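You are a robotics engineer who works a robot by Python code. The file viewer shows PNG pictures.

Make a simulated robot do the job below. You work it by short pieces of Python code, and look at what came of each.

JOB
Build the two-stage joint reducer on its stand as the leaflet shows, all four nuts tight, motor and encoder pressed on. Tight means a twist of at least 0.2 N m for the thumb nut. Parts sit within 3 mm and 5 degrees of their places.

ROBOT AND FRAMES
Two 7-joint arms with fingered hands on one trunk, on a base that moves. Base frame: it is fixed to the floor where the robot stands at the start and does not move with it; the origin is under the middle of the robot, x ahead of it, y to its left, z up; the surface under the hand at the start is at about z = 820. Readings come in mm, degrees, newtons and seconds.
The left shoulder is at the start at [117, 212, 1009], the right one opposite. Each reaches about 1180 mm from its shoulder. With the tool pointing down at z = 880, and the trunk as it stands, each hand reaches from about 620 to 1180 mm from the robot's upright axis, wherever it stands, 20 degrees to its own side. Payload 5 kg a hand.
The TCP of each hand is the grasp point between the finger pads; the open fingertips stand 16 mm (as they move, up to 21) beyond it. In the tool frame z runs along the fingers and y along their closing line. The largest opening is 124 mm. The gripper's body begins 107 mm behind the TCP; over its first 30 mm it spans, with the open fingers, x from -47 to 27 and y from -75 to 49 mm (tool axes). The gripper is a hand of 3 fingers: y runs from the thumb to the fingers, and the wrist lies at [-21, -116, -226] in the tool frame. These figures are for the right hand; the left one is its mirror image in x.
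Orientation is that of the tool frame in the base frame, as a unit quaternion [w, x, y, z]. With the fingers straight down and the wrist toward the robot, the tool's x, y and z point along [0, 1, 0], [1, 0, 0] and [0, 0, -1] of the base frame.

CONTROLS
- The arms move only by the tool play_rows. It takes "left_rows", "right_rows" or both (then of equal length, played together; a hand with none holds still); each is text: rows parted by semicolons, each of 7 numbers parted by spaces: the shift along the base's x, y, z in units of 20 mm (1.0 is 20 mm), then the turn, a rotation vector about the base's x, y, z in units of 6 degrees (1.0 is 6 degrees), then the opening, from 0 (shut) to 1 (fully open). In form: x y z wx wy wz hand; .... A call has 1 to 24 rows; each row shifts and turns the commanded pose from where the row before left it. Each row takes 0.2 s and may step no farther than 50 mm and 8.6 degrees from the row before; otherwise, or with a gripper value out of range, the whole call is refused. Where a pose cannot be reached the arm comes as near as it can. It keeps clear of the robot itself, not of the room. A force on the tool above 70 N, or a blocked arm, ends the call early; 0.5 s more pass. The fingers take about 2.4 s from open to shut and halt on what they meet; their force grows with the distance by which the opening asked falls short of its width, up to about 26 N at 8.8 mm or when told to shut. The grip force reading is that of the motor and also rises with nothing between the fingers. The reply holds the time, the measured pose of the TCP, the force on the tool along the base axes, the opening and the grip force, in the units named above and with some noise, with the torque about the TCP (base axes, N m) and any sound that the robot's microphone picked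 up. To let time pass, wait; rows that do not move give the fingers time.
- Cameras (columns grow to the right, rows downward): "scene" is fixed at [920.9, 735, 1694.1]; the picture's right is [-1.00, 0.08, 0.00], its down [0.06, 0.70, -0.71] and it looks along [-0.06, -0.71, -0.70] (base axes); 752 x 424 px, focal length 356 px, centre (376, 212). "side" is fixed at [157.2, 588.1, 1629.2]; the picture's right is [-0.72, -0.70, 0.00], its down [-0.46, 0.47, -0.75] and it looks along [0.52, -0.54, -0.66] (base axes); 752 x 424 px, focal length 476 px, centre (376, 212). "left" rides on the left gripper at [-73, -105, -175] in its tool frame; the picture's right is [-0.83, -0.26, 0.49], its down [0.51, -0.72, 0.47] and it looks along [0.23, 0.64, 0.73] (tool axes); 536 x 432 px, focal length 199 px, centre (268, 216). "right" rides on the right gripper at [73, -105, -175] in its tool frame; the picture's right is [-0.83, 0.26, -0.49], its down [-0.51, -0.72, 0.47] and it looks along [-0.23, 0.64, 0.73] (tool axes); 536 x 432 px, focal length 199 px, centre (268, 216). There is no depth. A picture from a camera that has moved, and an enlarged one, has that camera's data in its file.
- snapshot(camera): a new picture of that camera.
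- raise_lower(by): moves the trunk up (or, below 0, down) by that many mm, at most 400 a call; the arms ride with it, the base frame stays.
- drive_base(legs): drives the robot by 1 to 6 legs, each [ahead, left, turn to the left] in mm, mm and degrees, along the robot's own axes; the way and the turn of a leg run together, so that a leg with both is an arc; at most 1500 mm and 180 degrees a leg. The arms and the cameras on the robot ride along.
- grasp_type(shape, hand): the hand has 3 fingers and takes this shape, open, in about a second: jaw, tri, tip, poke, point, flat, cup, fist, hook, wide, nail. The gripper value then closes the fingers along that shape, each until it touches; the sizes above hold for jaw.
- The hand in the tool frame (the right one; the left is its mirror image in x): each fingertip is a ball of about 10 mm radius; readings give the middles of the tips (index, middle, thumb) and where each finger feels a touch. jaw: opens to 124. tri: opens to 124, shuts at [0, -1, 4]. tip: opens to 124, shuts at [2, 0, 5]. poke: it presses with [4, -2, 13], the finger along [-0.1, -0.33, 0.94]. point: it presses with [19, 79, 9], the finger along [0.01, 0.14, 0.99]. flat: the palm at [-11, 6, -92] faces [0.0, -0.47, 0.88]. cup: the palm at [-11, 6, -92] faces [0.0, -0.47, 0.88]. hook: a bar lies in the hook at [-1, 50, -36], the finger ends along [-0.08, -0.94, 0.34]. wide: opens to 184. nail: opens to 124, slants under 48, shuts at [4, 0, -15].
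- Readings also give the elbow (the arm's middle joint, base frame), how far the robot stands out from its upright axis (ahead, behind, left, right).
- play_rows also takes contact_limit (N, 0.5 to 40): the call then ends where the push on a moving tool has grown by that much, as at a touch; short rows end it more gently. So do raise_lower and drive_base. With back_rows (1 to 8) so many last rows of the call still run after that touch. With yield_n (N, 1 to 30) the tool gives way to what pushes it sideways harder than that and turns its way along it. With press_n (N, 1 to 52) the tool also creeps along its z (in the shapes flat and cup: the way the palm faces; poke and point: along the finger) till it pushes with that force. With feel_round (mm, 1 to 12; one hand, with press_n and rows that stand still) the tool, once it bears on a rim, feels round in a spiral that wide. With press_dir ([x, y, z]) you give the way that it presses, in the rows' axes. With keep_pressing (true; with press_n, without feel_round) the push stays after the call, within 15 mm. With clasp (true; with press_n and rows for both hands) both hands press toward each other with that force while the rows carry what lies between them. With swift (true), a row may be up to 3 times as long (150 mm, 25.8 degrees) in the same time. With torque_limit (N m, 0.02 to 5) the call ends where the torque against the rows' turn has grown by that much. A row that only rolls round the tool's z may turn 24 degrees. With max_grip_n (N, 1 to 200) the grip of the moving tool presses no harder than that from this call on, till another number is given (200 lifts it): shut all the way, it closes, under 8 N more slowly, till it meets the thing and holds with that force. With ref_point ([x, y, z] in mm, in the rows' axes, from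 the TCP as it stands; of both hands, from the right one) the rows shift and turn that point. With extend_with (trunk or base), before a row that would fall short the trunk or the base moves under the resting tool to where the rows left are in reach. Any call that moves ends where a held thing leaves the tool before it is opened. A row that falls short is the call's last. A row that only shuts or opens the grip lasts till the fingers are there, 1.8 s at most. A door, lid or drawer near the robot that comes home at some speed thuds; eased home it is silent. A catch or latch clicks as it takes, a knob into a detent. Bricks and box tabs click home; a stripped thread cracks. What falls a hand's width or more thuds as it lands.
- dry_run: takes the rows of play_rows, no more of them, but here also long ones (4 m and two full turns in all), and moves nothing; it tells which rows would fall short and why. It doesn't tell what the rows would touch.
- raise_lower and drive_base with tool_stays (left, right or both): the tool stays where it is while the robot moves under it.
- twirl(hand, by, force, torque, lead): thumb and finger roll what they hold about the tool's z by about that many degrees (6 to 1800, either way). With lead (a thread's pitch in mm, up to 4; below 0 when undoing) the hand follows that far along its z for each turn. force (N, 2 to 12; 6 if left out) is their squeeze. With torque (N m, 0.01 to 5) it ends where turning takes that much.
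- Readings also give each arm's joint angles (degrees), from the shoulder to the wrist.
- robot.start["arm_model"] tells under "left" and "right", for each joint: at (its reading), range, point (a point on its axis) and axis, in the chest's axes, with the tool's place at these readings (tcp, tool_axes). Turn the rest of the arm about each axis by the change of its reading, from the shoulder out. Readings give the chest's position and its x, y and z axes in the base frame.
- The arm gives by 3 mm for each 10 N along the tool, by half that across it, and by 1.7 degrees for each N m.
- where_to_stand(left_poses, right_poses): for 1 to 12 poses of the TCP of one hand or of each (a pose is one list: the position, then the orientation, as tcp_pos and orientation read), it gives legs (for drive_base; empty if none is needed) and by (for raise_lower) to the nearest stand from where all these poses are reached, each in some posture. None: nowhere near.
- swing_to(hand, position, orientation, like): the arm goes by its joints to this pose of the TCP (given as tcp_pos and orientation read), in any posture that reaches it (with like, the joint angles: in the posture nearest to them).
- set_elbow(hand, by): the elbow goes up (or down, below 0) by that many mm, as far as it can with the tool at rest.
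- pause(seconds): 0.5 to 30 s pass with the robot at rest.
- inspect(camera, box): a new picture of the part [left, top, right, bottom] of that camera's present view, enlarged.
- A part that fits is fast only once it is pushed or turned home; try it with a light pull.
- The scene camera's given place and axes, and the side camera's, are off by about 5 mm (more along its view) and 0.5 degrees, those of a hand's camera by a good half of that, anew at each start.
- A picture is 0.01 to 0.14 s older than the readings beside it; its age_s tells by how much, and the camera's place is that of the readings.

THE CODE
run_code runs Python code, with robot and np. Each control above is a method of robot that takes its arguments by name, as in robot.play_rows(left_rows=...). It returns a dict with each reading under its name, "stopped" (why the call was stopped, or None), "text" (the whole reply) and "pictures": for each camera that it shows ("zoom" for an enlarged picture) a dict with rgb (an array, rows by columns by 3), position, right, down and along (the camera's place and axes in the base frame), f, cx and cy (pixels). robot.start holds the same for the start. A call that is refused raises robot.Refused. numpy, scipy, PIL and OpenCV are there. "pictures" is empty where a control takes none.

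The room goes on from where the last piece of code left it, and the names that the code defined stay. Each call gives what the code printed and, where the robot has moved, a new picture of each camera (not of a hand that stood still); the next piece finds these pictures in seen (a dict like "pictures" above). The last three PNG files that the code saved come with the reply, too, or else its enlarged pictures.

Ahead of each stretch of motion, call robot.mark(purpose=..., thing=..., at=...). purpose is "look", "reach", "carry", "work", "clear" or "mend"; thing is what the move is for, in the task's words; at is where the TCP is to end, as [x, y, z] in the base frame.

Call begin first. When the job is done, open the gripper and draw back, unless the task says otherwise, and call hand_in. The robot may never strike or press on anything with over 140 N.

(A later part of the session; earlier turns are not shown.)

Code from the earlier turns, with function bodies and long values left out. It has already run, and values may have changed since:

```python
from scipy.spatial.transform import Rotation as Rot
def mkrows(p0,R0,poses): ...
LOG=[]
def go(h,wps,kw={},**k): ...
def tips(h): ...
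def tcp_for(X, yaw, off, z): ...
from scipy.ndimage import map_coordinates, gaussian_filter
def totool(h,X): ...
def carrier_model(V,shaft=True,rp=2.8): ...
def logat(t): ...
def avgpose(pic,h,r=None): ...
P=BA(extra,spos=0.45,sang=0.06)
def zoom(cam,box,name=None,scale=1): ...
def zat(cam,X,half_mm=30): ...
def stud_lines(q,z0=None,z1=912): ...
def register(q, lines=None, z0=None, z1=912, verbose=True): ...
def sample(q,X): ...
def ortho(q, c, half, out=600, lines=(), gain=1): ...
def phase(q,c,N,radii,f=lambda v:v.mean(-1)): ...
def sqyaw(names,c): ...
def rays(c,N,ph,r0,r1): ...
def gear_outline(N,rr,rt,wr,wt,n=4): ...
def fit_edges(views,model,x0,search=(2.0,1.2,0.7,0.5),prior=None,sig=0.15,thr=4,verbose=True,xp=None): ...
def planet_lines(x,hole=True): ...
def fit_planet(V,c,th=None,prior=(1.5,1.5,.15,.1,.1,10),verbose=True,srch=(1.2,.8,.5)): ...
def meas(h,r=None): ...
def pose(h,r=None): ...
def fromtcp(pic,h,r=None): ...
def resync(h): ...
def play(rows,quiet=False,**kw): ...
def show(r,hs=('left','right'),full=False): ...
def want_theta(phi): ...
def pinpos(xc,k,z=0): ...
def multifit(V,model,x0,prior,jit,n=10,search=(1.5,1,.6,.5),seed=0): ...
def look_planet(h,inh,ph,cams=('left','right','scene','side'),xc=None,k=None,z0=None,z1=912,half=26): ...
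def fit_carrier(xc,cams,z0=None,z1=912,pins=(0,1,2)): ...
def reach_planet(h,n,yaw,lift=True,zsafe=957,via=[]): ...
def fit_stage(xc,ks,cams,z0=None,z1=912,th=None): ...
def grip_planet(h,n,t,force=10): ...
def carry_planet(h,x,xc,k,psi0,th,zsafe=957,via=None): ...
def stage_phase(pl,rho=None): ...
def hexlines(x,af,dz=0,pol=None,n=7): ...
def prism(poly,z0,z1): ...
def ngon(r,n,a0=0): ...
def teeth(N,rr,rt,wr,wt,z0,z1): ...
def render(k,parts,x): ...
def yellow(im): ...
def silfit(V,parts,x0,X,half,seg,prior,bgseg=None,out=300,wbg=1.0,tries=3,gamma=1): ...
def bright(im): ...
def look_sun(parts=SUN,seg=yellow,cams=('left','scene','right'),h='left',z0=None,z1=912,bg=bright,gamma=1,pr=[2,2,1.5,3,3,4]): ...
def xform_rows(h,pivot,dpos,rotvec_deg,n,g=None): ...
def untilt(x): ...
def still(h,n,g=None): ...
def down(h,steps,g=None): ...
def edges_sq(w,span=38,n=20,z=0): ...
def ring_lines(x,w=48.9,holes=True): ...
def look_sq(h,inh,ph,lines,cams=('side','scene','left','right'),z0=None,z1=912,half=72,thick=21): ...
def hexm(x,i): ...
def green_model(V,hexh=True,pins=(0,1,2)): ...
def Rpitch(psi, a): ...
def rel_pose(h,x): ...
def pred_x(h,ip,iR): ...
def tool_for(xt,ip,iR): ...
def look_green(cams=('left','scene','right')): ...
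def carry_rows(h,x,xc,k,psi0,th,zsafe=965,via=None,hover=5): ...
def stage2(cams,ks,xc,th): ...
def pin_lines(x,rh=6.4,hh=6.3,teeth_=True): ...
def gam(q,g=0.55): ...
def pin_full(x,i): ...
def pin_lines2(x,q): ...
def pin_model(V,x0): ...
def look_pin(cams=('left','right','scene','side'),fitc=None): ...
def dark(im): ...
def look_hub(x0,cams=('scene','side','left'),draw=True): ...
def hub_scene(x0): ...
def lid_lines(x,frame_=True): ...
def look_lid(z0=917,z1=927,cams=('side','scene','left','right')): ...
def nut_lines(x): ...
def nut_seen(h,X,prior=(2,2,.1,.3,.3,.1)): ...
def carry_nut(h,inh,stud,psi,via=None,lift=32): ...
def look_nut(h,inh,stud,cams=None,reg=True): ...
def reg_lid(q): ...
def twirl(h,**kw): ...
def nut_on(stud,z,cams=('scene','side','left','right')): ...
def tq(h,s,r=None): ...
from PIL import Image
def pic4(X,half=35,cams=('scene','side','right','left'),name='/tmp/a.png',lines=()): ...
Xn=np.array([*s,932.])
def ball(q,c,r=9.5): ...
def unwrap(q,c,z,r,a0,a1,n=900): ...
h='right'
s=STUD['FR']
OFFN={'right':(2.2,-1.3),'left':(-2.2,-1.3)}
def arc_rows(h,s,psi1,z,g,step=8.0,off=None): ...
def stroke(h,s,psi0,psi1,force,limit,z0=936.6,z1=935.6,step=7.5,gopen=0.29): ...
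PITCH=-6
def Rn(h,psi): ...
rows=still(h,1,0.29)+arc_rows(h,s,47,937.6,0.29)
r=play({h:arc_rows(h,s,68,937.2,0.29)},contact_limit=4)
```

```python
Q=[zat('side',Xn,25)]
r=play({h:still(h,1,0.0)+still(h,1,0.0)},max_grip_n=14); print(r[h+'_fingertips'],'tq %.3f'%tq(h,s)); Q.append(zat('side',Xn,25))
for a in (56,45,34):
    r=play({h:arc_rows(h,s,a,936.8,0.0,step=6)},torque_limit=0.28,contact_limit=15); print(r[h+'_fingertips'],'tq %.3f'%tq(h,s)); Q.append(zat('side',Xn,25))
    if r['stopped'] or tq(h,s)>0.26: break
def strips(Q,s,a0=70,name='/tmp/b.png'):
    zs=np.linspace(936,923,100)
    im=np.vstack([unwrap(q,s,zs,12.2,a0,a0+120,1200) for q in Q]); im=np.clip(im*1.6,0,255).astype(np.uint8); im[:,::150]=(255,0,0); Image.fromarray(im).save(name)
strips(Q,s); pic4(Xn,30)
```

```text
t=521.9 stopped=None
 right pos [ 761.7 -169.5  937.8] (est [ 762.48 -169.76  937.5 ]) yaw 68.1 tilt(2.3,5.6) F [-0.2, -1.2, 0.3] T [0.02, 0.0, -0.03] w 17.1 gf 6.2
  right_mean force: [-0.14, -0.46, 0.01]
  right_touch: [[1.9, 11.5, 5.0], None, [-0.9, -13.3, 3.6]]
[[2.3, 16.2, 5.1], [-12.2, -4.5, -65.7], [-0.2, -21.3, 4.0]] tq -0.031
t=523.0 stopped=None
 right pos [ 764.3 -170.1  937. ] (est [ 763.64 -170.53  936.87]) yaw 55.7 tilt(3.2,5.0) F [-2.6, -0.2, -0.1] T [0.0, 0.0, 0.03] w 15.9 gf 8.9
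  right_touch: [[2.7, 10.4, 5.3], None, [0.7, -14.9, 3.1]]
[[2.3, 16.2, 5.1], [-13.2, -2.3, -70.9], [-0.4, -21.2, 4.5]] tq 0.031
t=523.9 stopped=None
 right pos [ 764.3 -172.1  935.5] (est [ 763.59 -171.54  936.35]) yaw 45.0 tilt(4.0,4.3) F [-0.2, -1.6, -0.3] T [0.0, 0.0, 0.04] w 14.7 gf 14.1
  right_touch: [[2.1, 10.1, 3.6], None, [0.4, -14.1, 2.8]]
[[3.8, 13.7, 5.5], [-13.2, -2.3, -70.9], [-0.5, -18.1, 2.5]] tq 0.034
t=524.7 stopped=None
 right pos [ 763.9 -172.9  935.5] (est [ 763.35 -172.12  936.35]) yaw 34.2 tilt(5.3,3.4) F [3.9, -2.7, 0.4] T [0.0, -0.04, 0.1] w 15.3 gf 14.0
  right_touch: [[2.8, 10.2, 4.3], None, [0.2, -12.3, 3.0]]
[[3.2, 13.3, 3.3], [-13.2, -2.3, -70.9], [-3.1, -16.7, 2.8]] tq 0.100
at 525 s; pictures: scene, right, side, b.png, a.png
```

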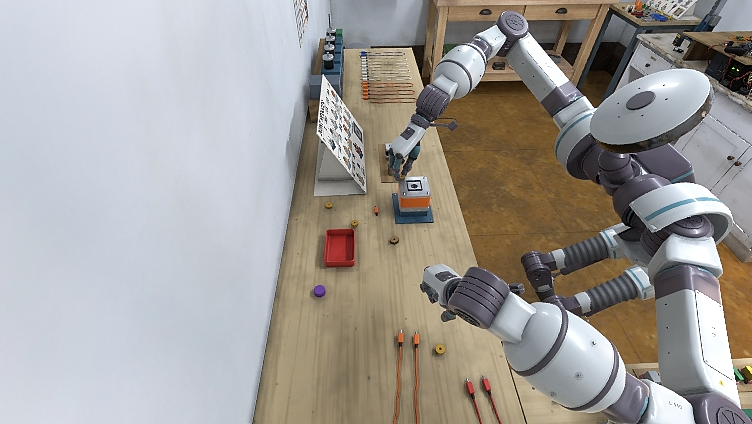

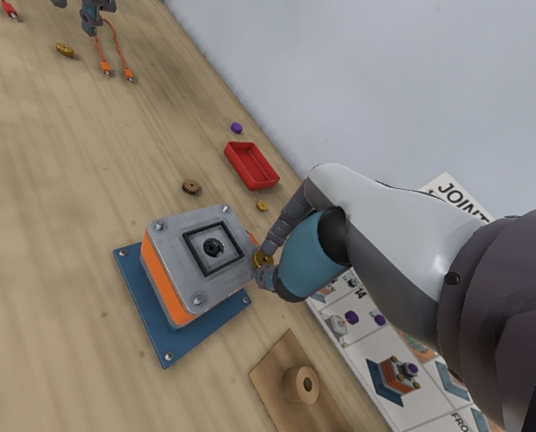

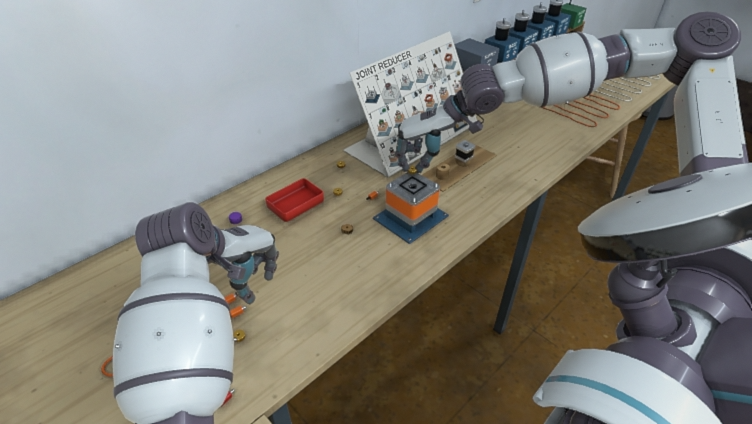

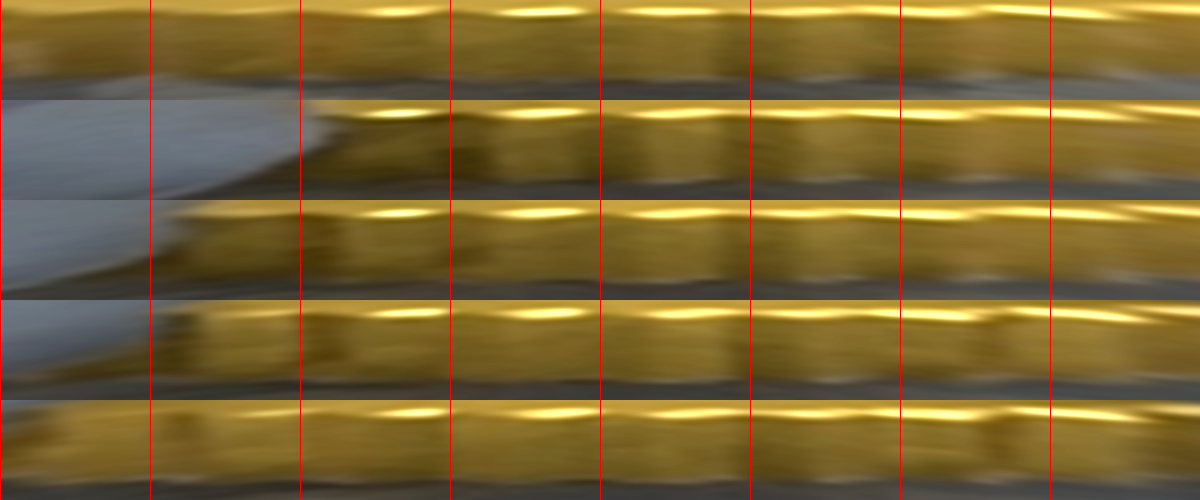

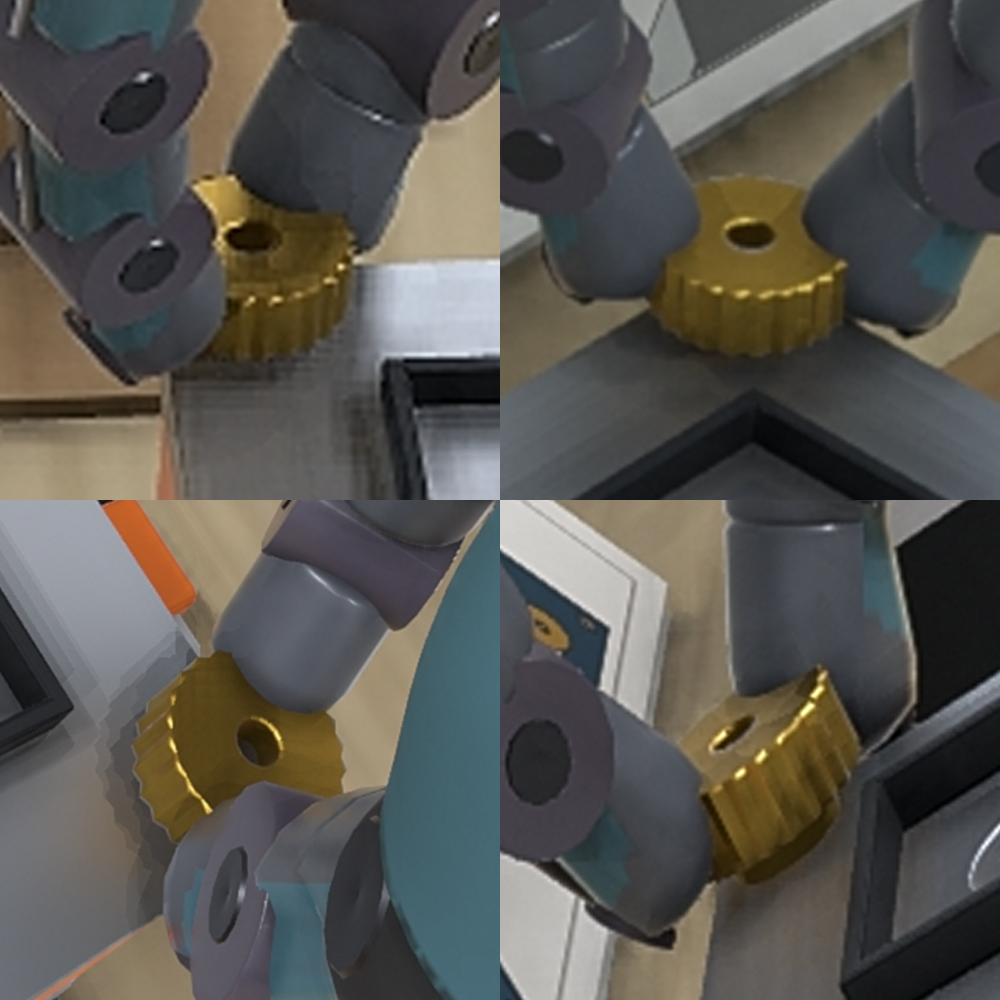

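```python
r=play({h:still(h,1,0.29)}); resync(h)
rows=arc_rows(h,s,84,938.8,0.29,step=25.2)
print(np.round(rows,2))
r=play({h:rows},swift=True,torque_limit=0.12); print('nut in tool',totool(h,[*s,934.1])); print(tips(h))
pic4(Xn,30)
```

```text
t=527.6 stopped=None
 right pos [ 766.6 -175.9  937.1] (est [ 766.6 -175.9  937.1]) yaw 34.2 tilt(5.3,3.4) F [0.1, 0.1, 0.6] T [-0.01, 0.01, 0.02] w 34.9 gf 0.0
  right_mean force: [0.62, -1.1, 0.11]
[[-0.08  0.16  0.04 -0.02  0.03  4.15  0.29]
 [-0.1   0.16  0.04 -0.01  0.03  4.15  0.29]]
t=529.5 stopped=None
 right pos [ 760.  -164.2  938. ] (est [ 760.  -164.2  938. ]) yaw 83.7 tilt(0.8,5.9) F [-0.6, 0.1, -0.1] T [0.0, 0.0, 0.01] w 38.0 gf 0.2
nut in tool [-1.43 -6.66  3.23]
[[ 762.05 -135.75  936.56]
 [ 772.03 -177.04  995.35]
 [ 756.45 -192.77  931.57]]
at 530 s; pictures: scene, right, side, a.png
```

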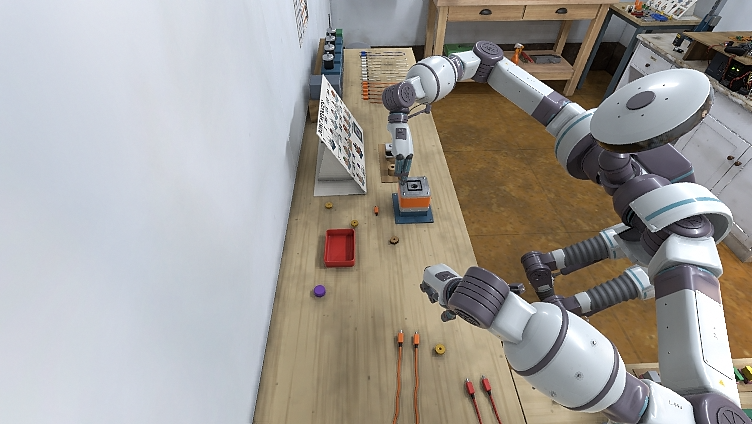

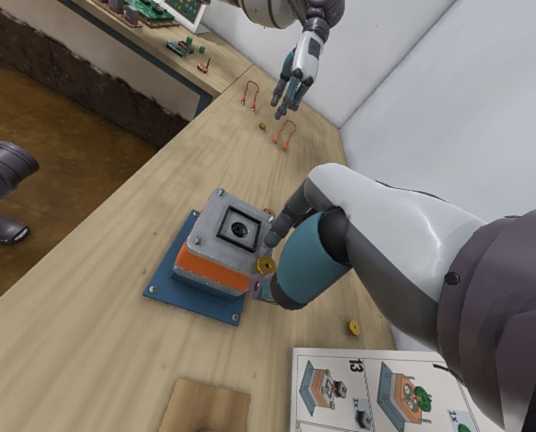

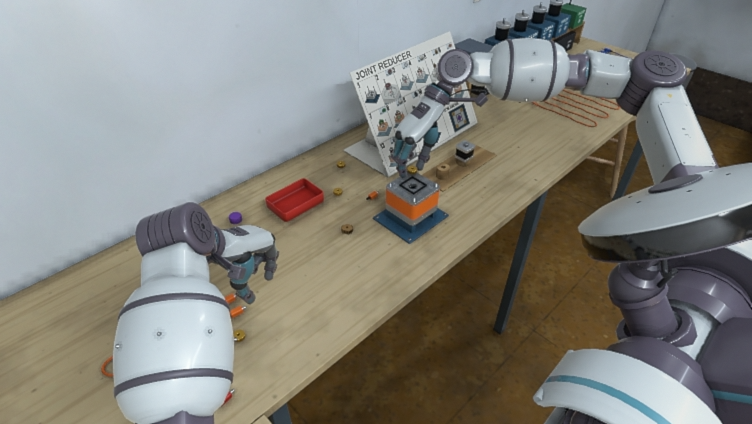

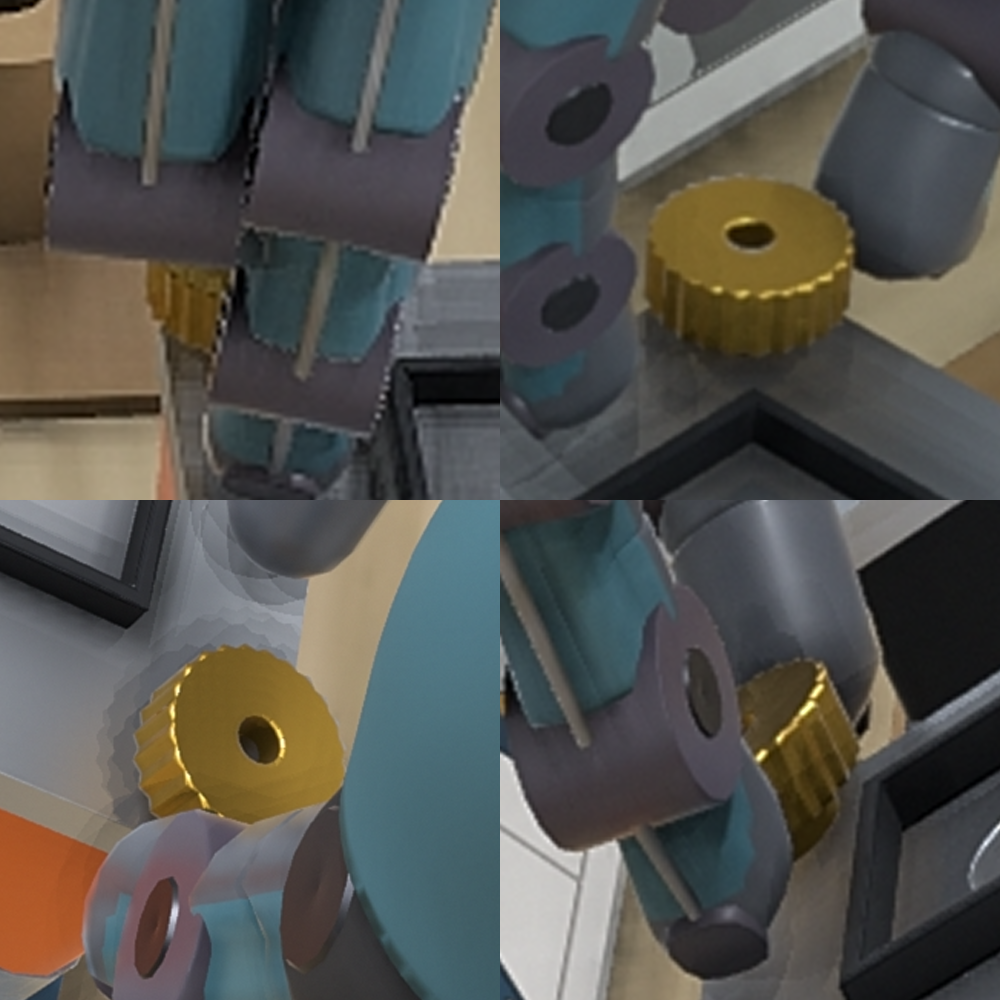

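```python
q=zat('right',np.array([*s,934.1]),30); x=multifit([q],lambda x,vi:nut_lines(x),[*s,934.1,0,0,0],(2,2,.1,.3,.3,.1),np.array([1,1,0,0,0,0]),n=8)
th=np.radians(np.arange(0,360,0.25)); rr=np.linspace(13.5,10.5,90)[:,None]
X=np.stack(np.broadcast_arrays(x[0]+rr*np.cos(th),x[1]+rr*np.sin(th),934.1),-1)
im=np.clip(sample(q,X),0,255).astype(np.uint8); im2=im.copy(); im2[:,::60]=(255,0,0)
q2=zat('scene',np.array([*P['nut3'][:2],833]),25); c=P['nut3']
X=np.stack(np.broadcast_arrays(c[0]+rr*np.cos(th),c[1]+rr*np.sin(th),832.94),-1); im3=np.clip(sample(q2,X),0,255).astype(np.uint8); im3[:,::60]=(255,0,0)
Image.fromarray(np.vstack([im,im2,im3])).save('/tmp/b.png')
prof=im[35:55].astype(float).mean(0).sum(1); prof-=gaussian_filter(prof,30,mode='wrap'); F=np.abs(np.fft.rfft(prof)); print(np.argsort(-F[12:60])[:4]+12, np.sort(-F[12:60])[:4])
for r_ in LOG[-9:]: print(r_['time_s'],r_['right_joint angles'],r_['right_elbow'],r_['chest position'])
print(robot.start['arm_model']['right'].keys() if isinstance(robot.start['arm_model']['right'],dict) else robot.start['arm_model']['right'])
```

```text
fit [ 760.94 -170.02  934.08    0.33    0.13    0.  ] inliers 69
[26 22 27 25] [-28623.88 -19057.92 -18482.06 -16366.42]
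517.0 [-0.5, 132.1, 44.7, 113.2, 96.6, -40.1, 34.2] [354.4, -550.2, 1256.4] [99.9, -1.6, 1028.6]
518.3 [-0.4, 132.1, 44.7, 113.3, 96.6, -40.0, 34.3] [354.4, -550.2, 1256.4] [100.8, -0.3, 1026.9]
520.0 [-19.2, 125.5, 64.8, 101.8, 129.8, -49.5, -34.2] [385.4, -582.7, 1159.2] [101.1, -0.3, 1026.9]
521.9 [-19.1, 125.5, 64.7, 101.8, 129.8, -49.5, -33.9] [385.4, -582.7, 1159.2] [100.6, -0.4, 1027.0]
523.0 [-13.3, 125.3, 58.4, 106.3, 120.8, -42.5, -16.3] [367.5, -579.4, 1181.7] [100.5, -0.2, 1027.0]
523.9 [-7.3, 126.5, 51.7, 110.1, 110.8, -37.7, 2.2] [356.9, -579.2, 1210.0] [101.0, -0.4, 1026.9]
524.7 [-1.4, 129.0, 44.9, 113.7, 98.6, -34.8, 23.5] [345.6, -568.8, 1236.8] [100.9, -0.2, 1026.9]
527.6 [-1.6, 128.9, 44.9, 113.5, 98.8, -34.8, 23.1] [342.3, -568.6, 1239.6] [100.7, -0.3, 1026.9]
529.5 [-24.8, 127.7, 70.9, 95.9, 137.5, -59.6, -51.6] [409.7, -568.8, 1141.1] [100.6, -0.3, 1027.0]
dict_keys(['at', 'range', 'point', 'axis', 'slides', 'tcp', 'tool_axes'])
at 530 s; pictures: b.png
```

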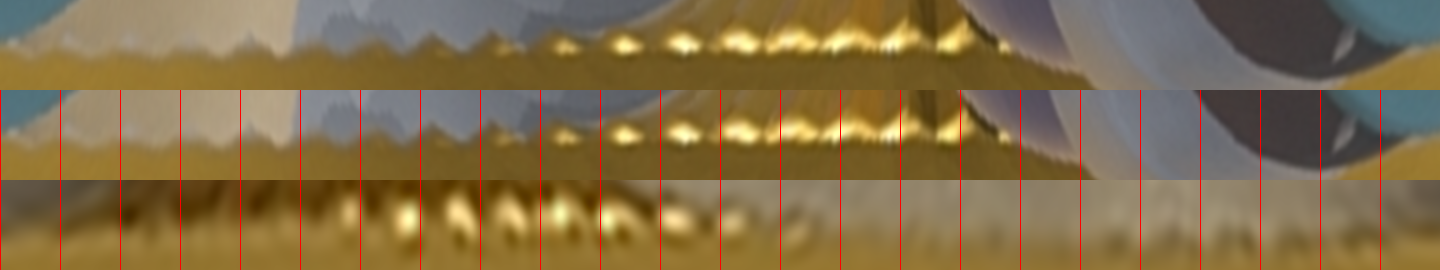

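```python
def trim(h,s,psi,z,g=0.29,n=2,lim=4):
    p,R=pose(h); t=tcp_for(s,psi,OFFN[h],z); R1=Rn(h,psi); dR=(R1*R.inv()).as_rotvec()
    return play({h:mkrows(p,R,[(p+(t-p)*k/n,Rot.from_rotvec(dR*k/n)*R,g) for k in range(1,n+1)])},contact_limit=lim)
r=trim(h,s,84,937.4,n=3); resync(h); print('nut in tool',totool(h,[*s,934.1])); print(tips(h))
x=nut_seen(h,np.array([*s,934.1]))
pic4(Xn,30)
```

```text
t=530.5 stopped=None
 right pos [ 762.1 -171.6  937.5] (est [ 762.73 -170.26  937.43]) yaw 83.9 tilt(0.7,5.8) F [-1.3, 0.3, -0.6] T [0.0, -0.03, -0.03] w 38.5 gf 0.1
nut in tool [1.46 0.49 3.47]
[[ 764.03 -143.14  936.  ]
 [ 774.29 -184.28  994.85]
 [ 758.65 -200.2   931.13]]
fit [ 760.56 -171.25  934.1     0.2     0.01    0.  ] inliers 79
seen [ 1.57 -0.16  3.4 ] BA [1.46 0.49 3.47] [[1.1, 28.2, 4.4], [-13.5, -5.4, -58.2], [0.4, -29.3, 3.4]]
at 530 s; pictures: scene, right, side, c.png, a.png
```

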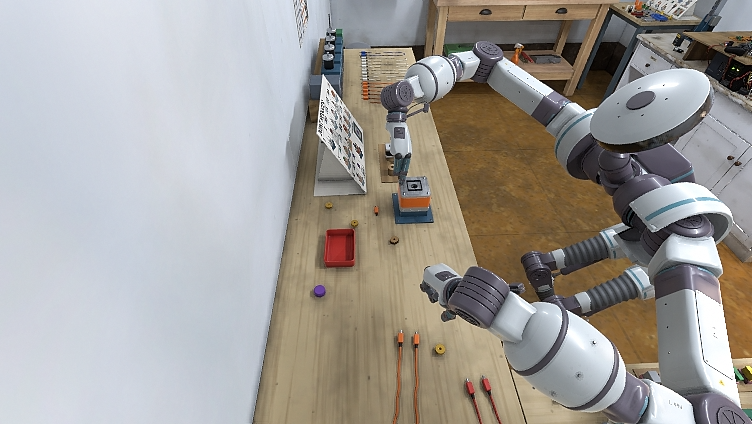

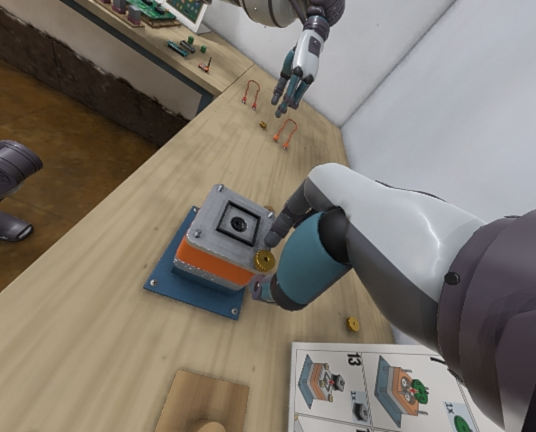

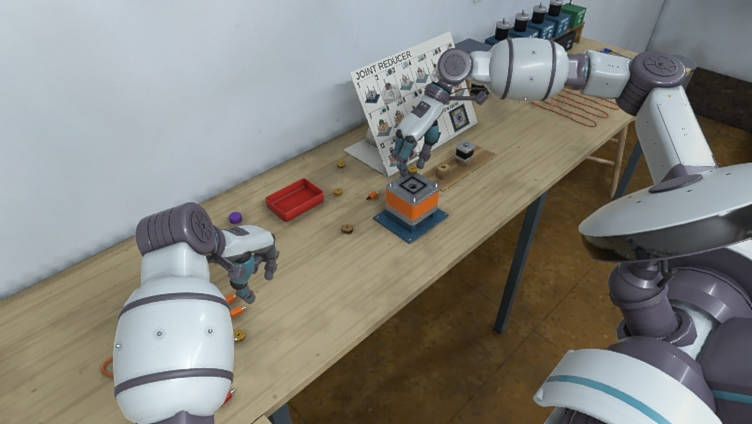

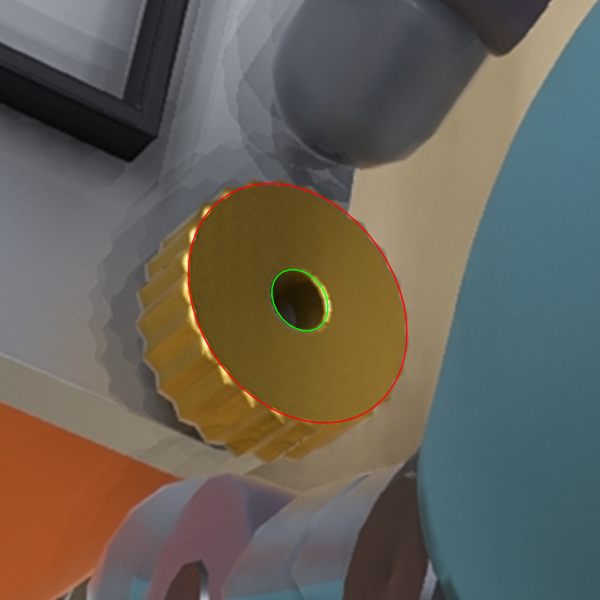

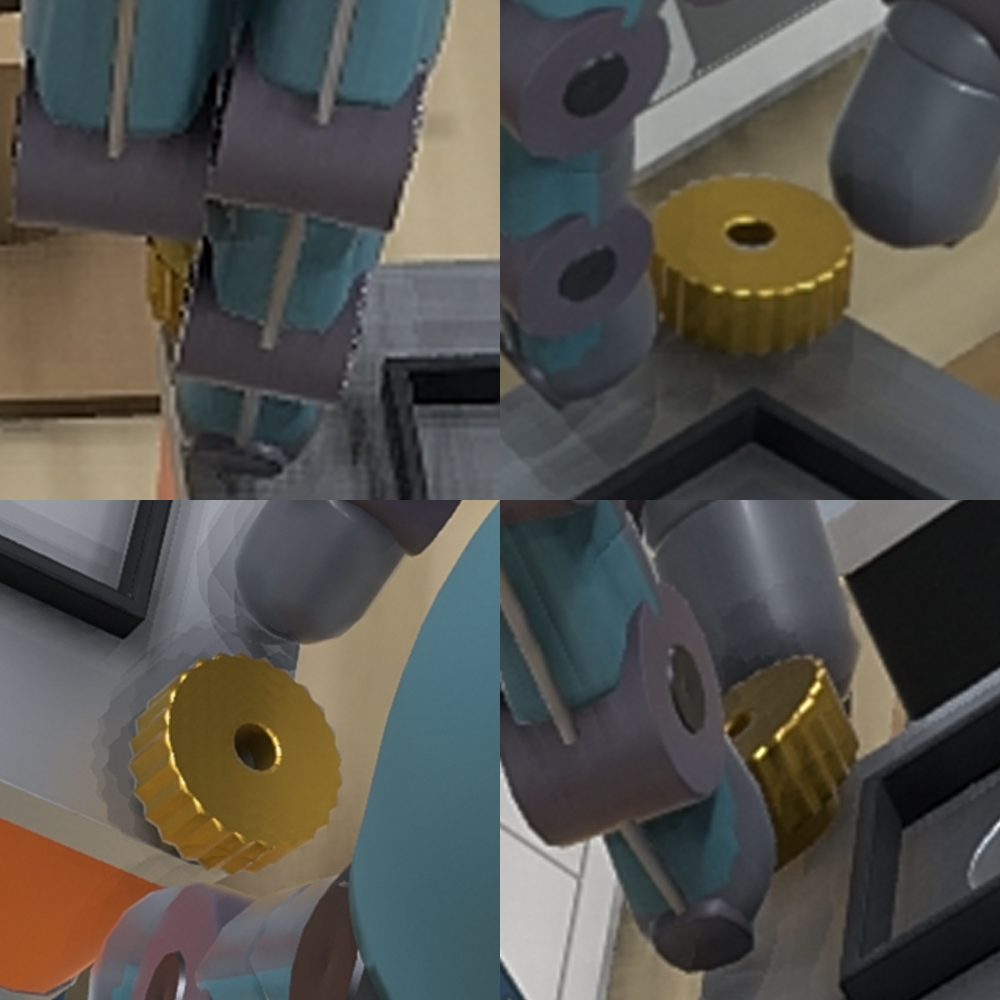

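```python
Q=[zat('side',Xn,25)]
p,R=pose(h); d=R.apply([0,0.8,0]); d[2]=-0.6
r=play({h:[[*(d/20),0,0,0,0.25]]+still(h,1,0.0)+still(h,4,0.0)},max_grip_n=18); print(r[h+'_fingertips'],'tq %.3f'%tq(h,s))
for i in range(3):
    if r[h+'_finger_force']<15.5: r=play({h:still(h,2,0.0)}); print(r[h+'_fingertips'],'tq %.3f'%tq(h,s))
if np.linalg.norm(r[h+'_ft_force'])<7:
    p,R=pose(h); r=play({h:xform_rows(h,[*s,p[2]],[0,0,0],[0,0,-40],2)},swift=True,torque_limit=0.22); print(r[h+'_fingertips'],'tq %.3f'%tq(h,s))
Q.append(zat('side',Xn,25)); strips(Q,s); pic4(Xn,30)
```

```text
t=532.9 stopped=None
 right pos [ 764.3 -170.9  937.7] (est [ 762.92 -170.84  937.18]) yaw 84.0 tilt(0.6,5.7) F [0.3, 0.4, 1.0] T [0.02, -0.02, 0.02] w 19.2 gf 17.9
  right_mean force: [0.19, 0.38, 0.29]
  right_touch: [[0.6, 11.2, 4.6], None, [1.2, -12.3, 4.5]]
[[2.3, 17.8, 4.8], [-12.9, -4.8, -68.5], [0.4, -21.6, 3.2]] tq 0.022
t=534.0 stopped=None
 right pos [ 766.3 -173.7  936.8] (est [ 766.3 -173.7  936.8]) yaw 44.0 tilt(4.3,4.3) F [8.0, -1.5, -0.6] T [0.01, -0.01, 0.04] w 13.7 gf 18.1
  right_touch: [[3.2, 9.5, 3.7], None, [-3.1, -11.1, 1.9]]
[[2.6, 13.1, 4.1], [-11.9, -3.6, -71.1], [-6.2, -14.0, 0.7]] tq 0.056
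at 534 s; pictures: scene, right, side, b.png, a.png
```

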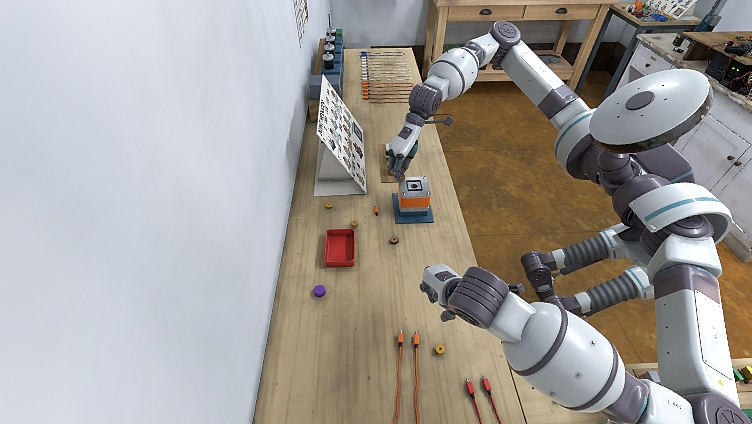

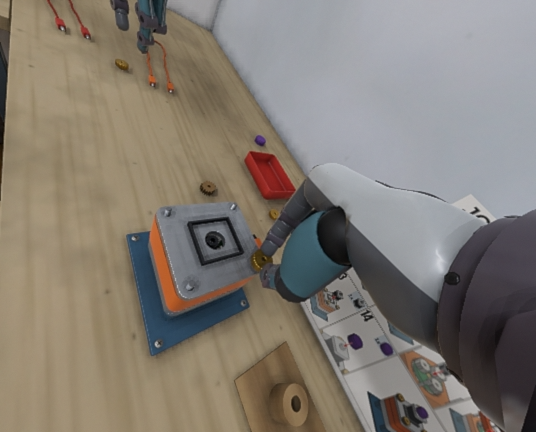

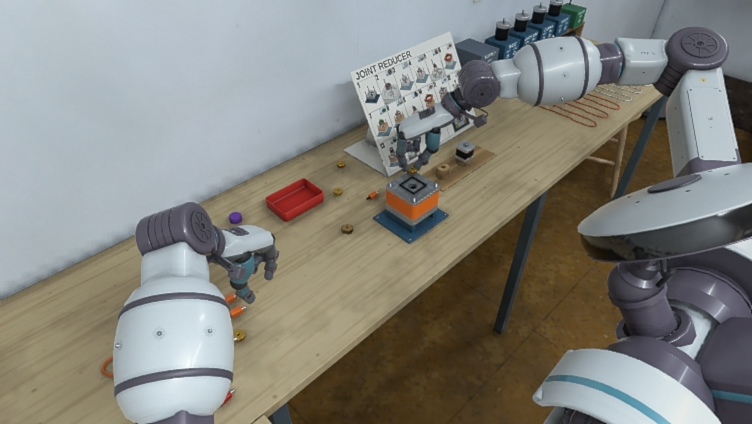

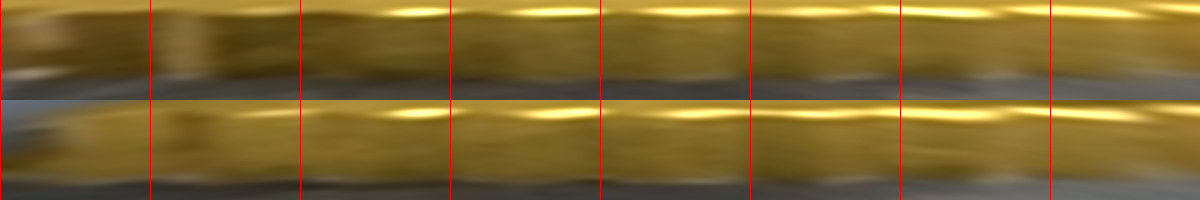

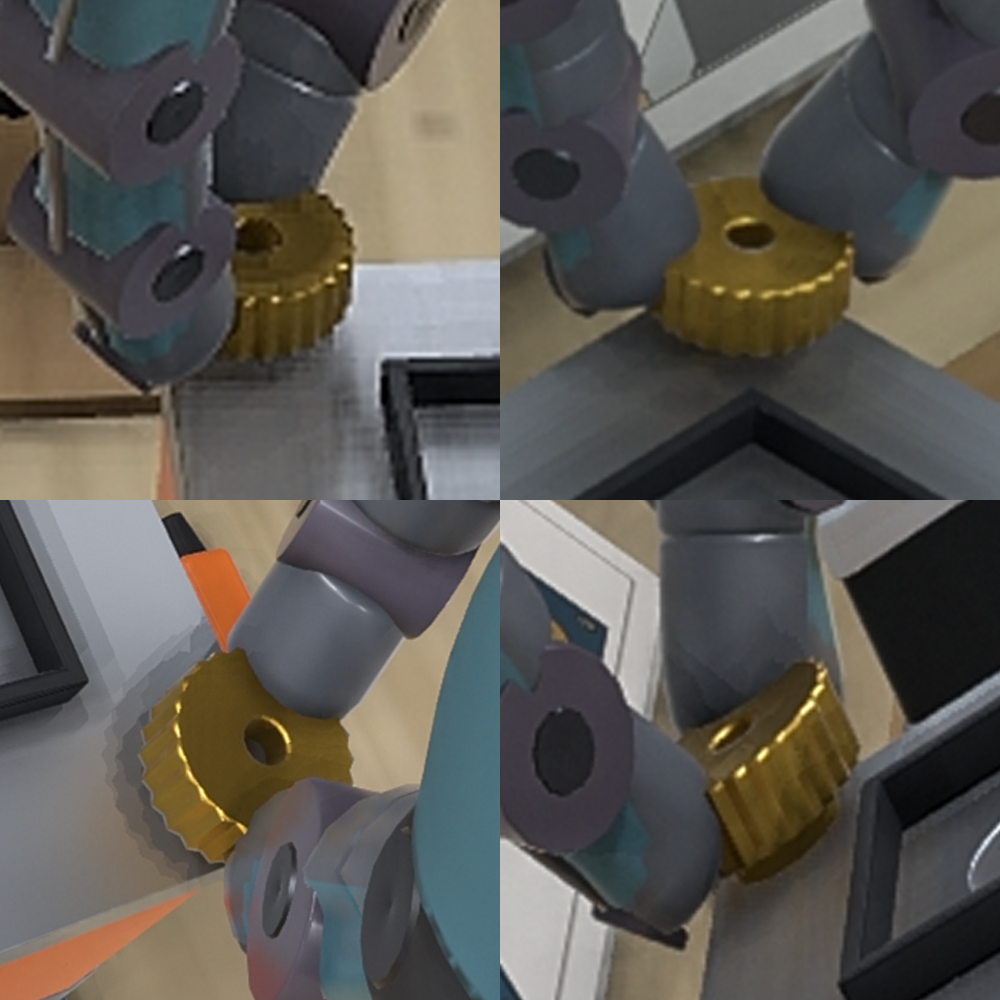

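```python
r=play({h:still(h,1,0.29)},max_grip_n=200); resync(h)
r=play({h:arc_rows(h,s,60,937.6,0.29,step=6)},contact_limit=4); resync(h)
x=nut_seen(h,np.array([*s,934.1])); e=totool(h,x[:3]); 
if abs(e[0]-1.8)>0.8 or abs(e[1]+1.3)>1.5 or abs(pose(h)[0][2]-937.4)>0.8:
    r=trim(h,s,60,937.4); resync(h); x=nut_seen(h,np.array([*s,934.1]))
pic4(Xn,30)
```

```text
t=537.5 stopped=None
 right pos [ 767.9 -174.9  937.3] (est [ 766.86 -174.12  936.97]) yaw 44.2 tilt(4.2,4.3) F [0.6, -0.7, 0.7] T [-0.01, -0.01, -0.02] w 34.0 gf 0.0
  right_mean force: [0.61, -0.11, 0.15]
t=538.6 stopped=None
 right pos [ 757.8 -166.3  938.9] (est [ 757.8 -166.3  938.9]) yaw 60.2 tilt(3.1,4.6) F [-0.1, -0.5, -0.3] T [0.01, -0.01, -0.02] w 34.0 gf 0.2
fit [ 762.35 -170.32  934.1     0.13   -0.2     0.  ] inliers 61
seen [-5.91 -1.69  4.7 ] BA [-4.66 -2.73  4.59] [[0.5, 28.6, 4.9], [-11.8, -3.6, -57.0], [-0.5, -28.6, 4.3]]
t=539.5 stopped=None
 right pos [ 763.  -171.6  936.9] (est [ 763.19 -170.94  937.23]) yaw 60.0 tilt(2.5,5.4) F [0.6, -0.1, -0.5] T [-0.01, -0.03, 0.01] w 34.0 gf 0.0
fit [ 761.96 -169.89  934.13   -0.06   -0.23   -0.  ] inliers 80
seen [1.73 0.67 2.87] BA [ 2.43 -0.56  2.78] [[0.5, 28.6, 4.9], [-11.8, -3.6, -57.0], [-0.5, -28.6, 4.3]]
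at 540 s; pictures: scene, right, side, c.png, a.png
```

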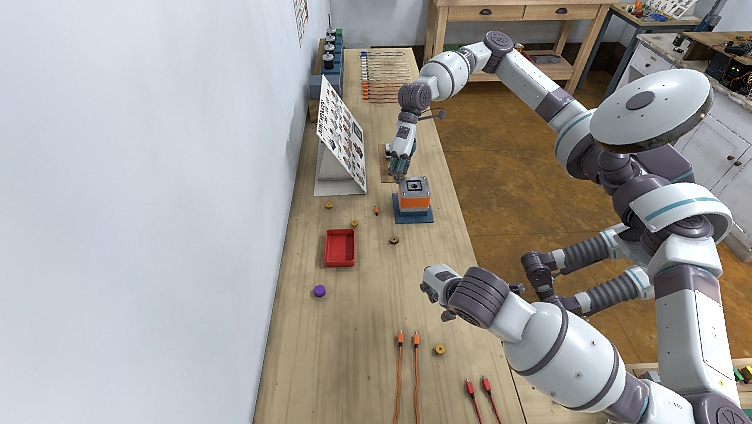

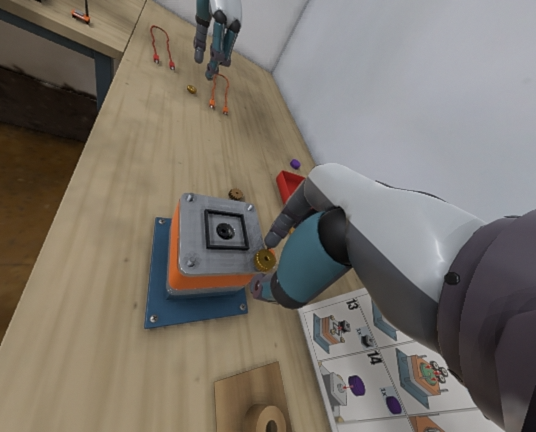

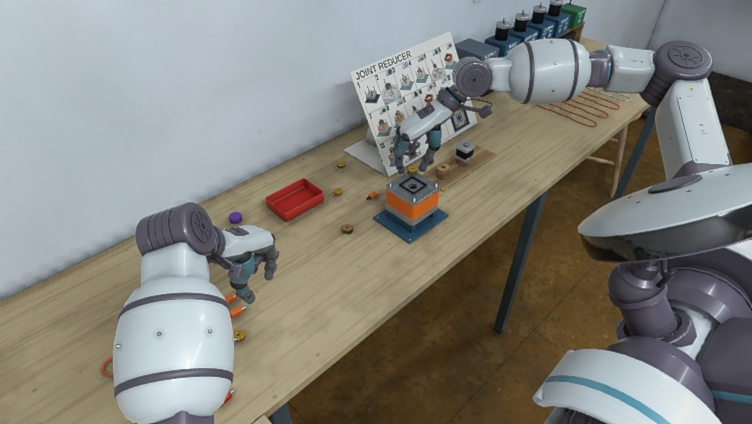

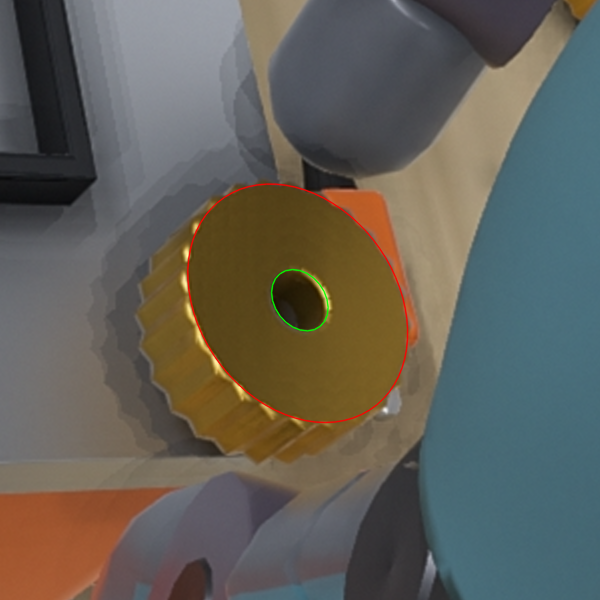

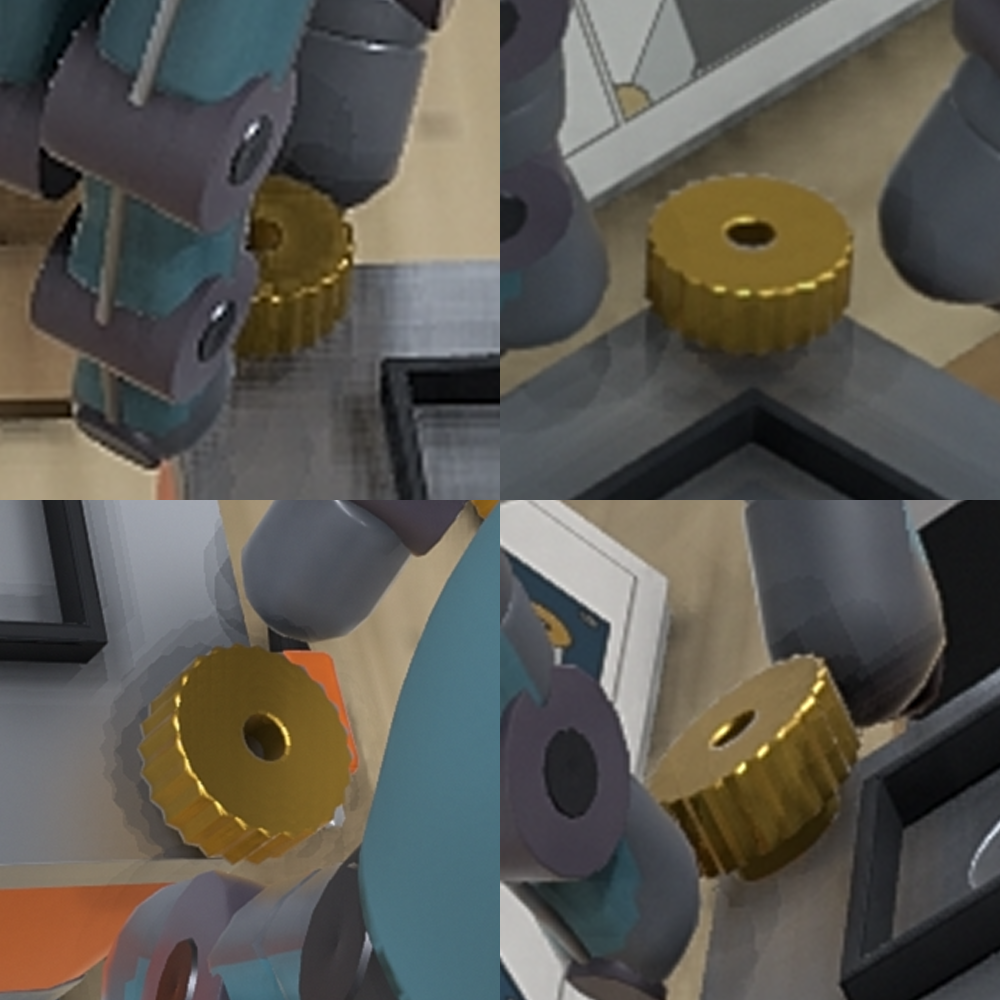

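```python
Q=[zat('side',Xn,25)]
r=twirl(h,by=80,force=12,torque=0.15,lead=1); print('tq %.3f'%tq(h,s))
Q.append(zat('side',Xn,25)); strips(Q,s); pic4(Xn,30)
```

```text
t=573.3 stopped=the twist at the wrist rose to the torque asked for
 right pos [ 764.  -172.4  947.3] (est [ 764.  -172.4  947.3]) yaw 79.5 tilt(2.7,6.1) F [0.0, 0.1, 0.8] T [-0.02, 0.0, 0.01] w 37.1 gf 0.1
  fingers rolled: 80.0
  strokes: 5
[[0.4, 27.6, 5.3], [-13.2, -4.0, -56.8], [-0.3, -27.2, 2.7]]
tq 0.010
at 573 s; pictures: scene, right, side, b.png, a.png
```

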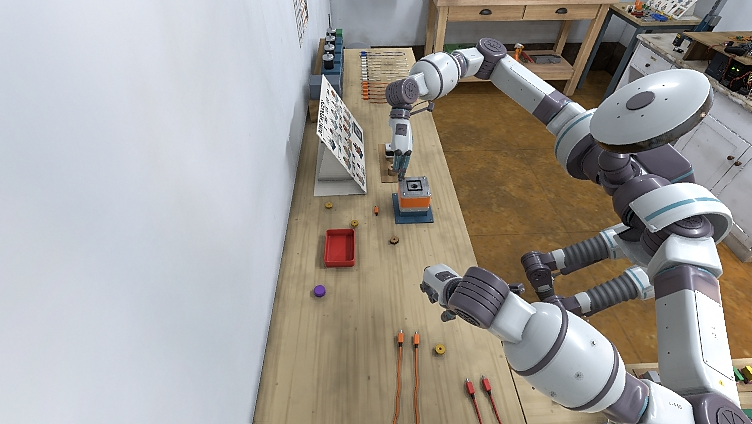

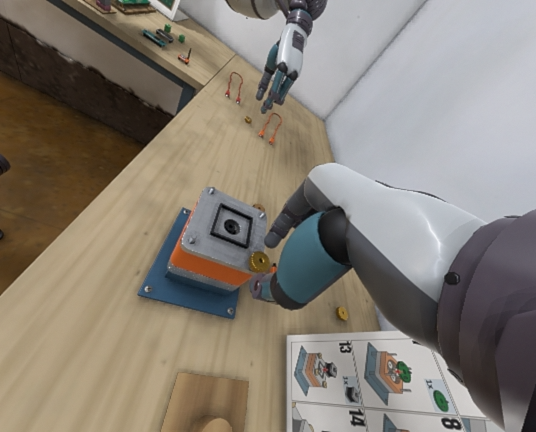

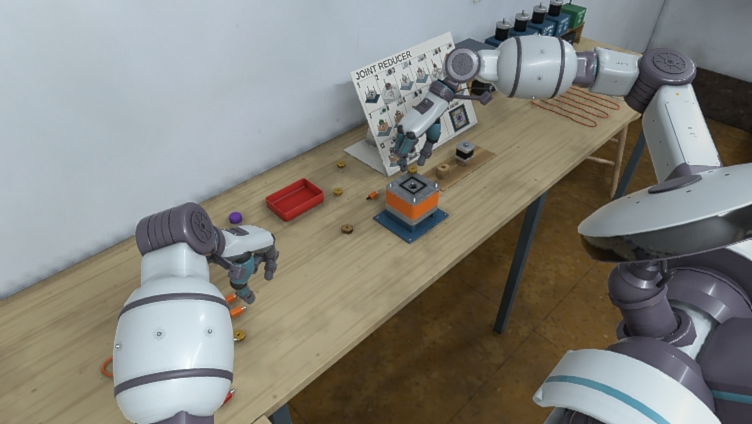

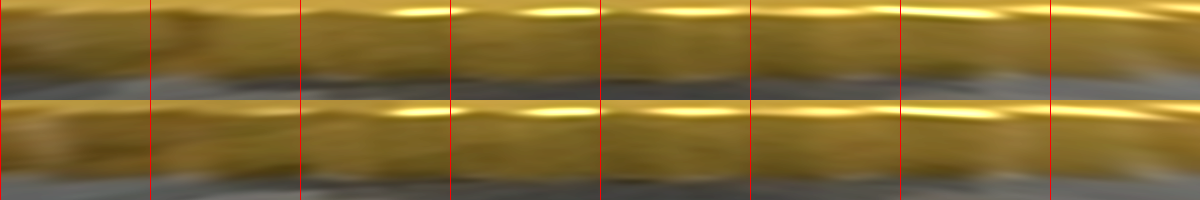

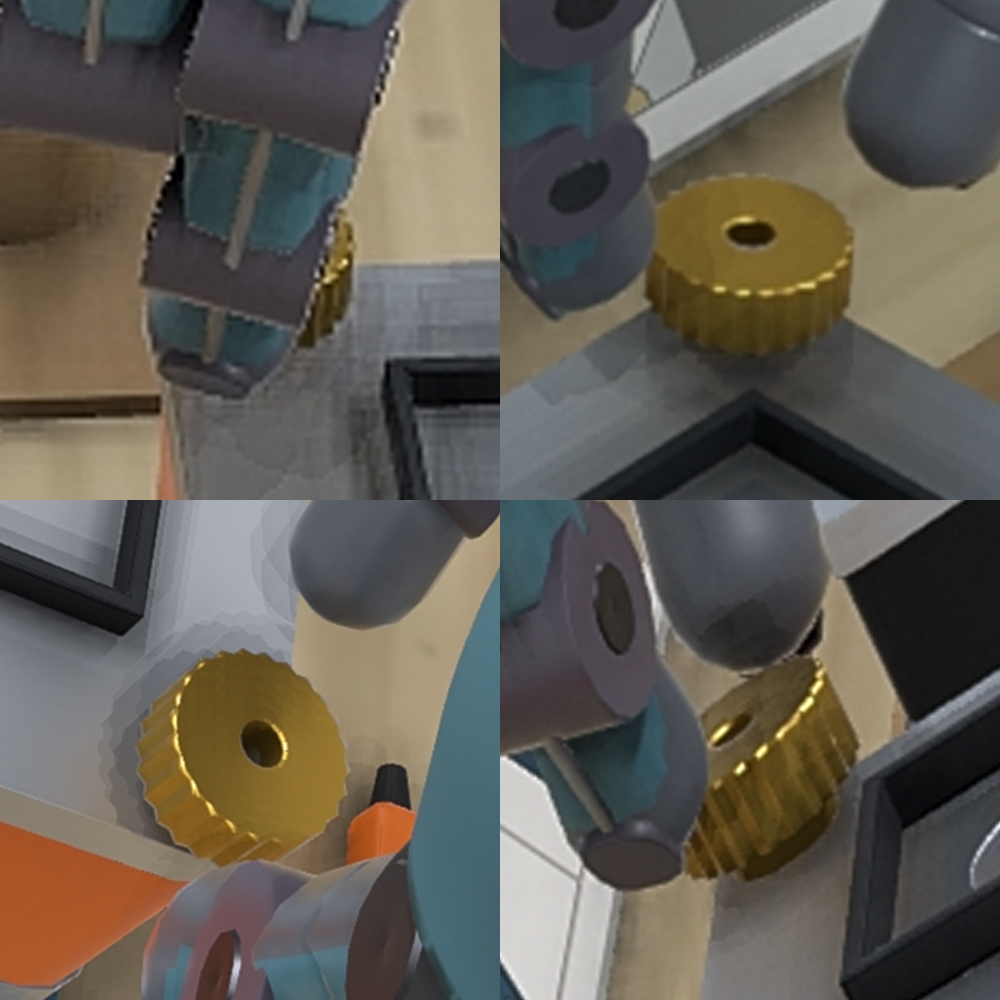

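```python
p,R=pose(h); t=tcp_for(s,58,OFFN[h],937.4)
r=go(h,[([t[0],t[1],942],Rn(h,58),0.3),(t,None,0.3)],kw=dict(contact_limit=4),vmax=6,acc=6,vend=3,rad=3)
x=nut_seen(h,np.array([*s,934.1])); e=totool(h,x[:3])
if abs(e[0]-1.6)>0.9 or abs(e[1]+1.3)>1.5 or abs(meas(h)[0][2]-937.4)>1.0:
    p,R=pose(h); d=R.apply([e[0]-1.6,e[1]+1.3,0]); d[2]=937.4-meas(h)[0][2]
    r=play({h:[[*(d/20),0,0,0,0.3]]},contact_limit=4); x=nut_seen(h,np.array([*s,934.1]))
pic4(Xn,30)
```

```text
t=574.5 stopped=None
 right pos [ 763.9 -172.5  937. ] (est [ 763.51 -171.31  937.26]) yaw 58.2 tilt(3.5,5.1) F [0.1, 0.6, -0.8] T [0.01, 0.0, 0.0] w 38.7 gf 0.0
fit [ 760.83 -170.19  934.11   -0.01   -0.11   -0.  ] inliers 80
seen [ 2.87 -0.8   3.08] BA [ 2.73 -1.2   3.04] [[0.5, 28.1, 4.2], [-13.2, -4.0, -56.8], [-0.6, -29.4, 3.2]]
t=575.1 stopped=None
 right pos [ 761.9 -171.8  936.8] (est [ 762.41 -170.77  937.36]) yaw 58.1 tilt(3.6,4.9) F [0.1, 0.0, 0.2] T [-0.01, 0.0, -0.01] w 38.7 gf 0.1
fit [ 760.51 -171.52  934.1     0.18   -0.09    0.  ] inliers 77
seen [ 1.23 -1.98  3.06] BA [ 1.52 -1.09  3.15] [[0.5, 28.1, 4.2], [-13.2, -4.0, -56.8], [-0.6, -29.4, 3.2]]
at 575 s; pictures: scene, right, side, c.png, a.png
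```

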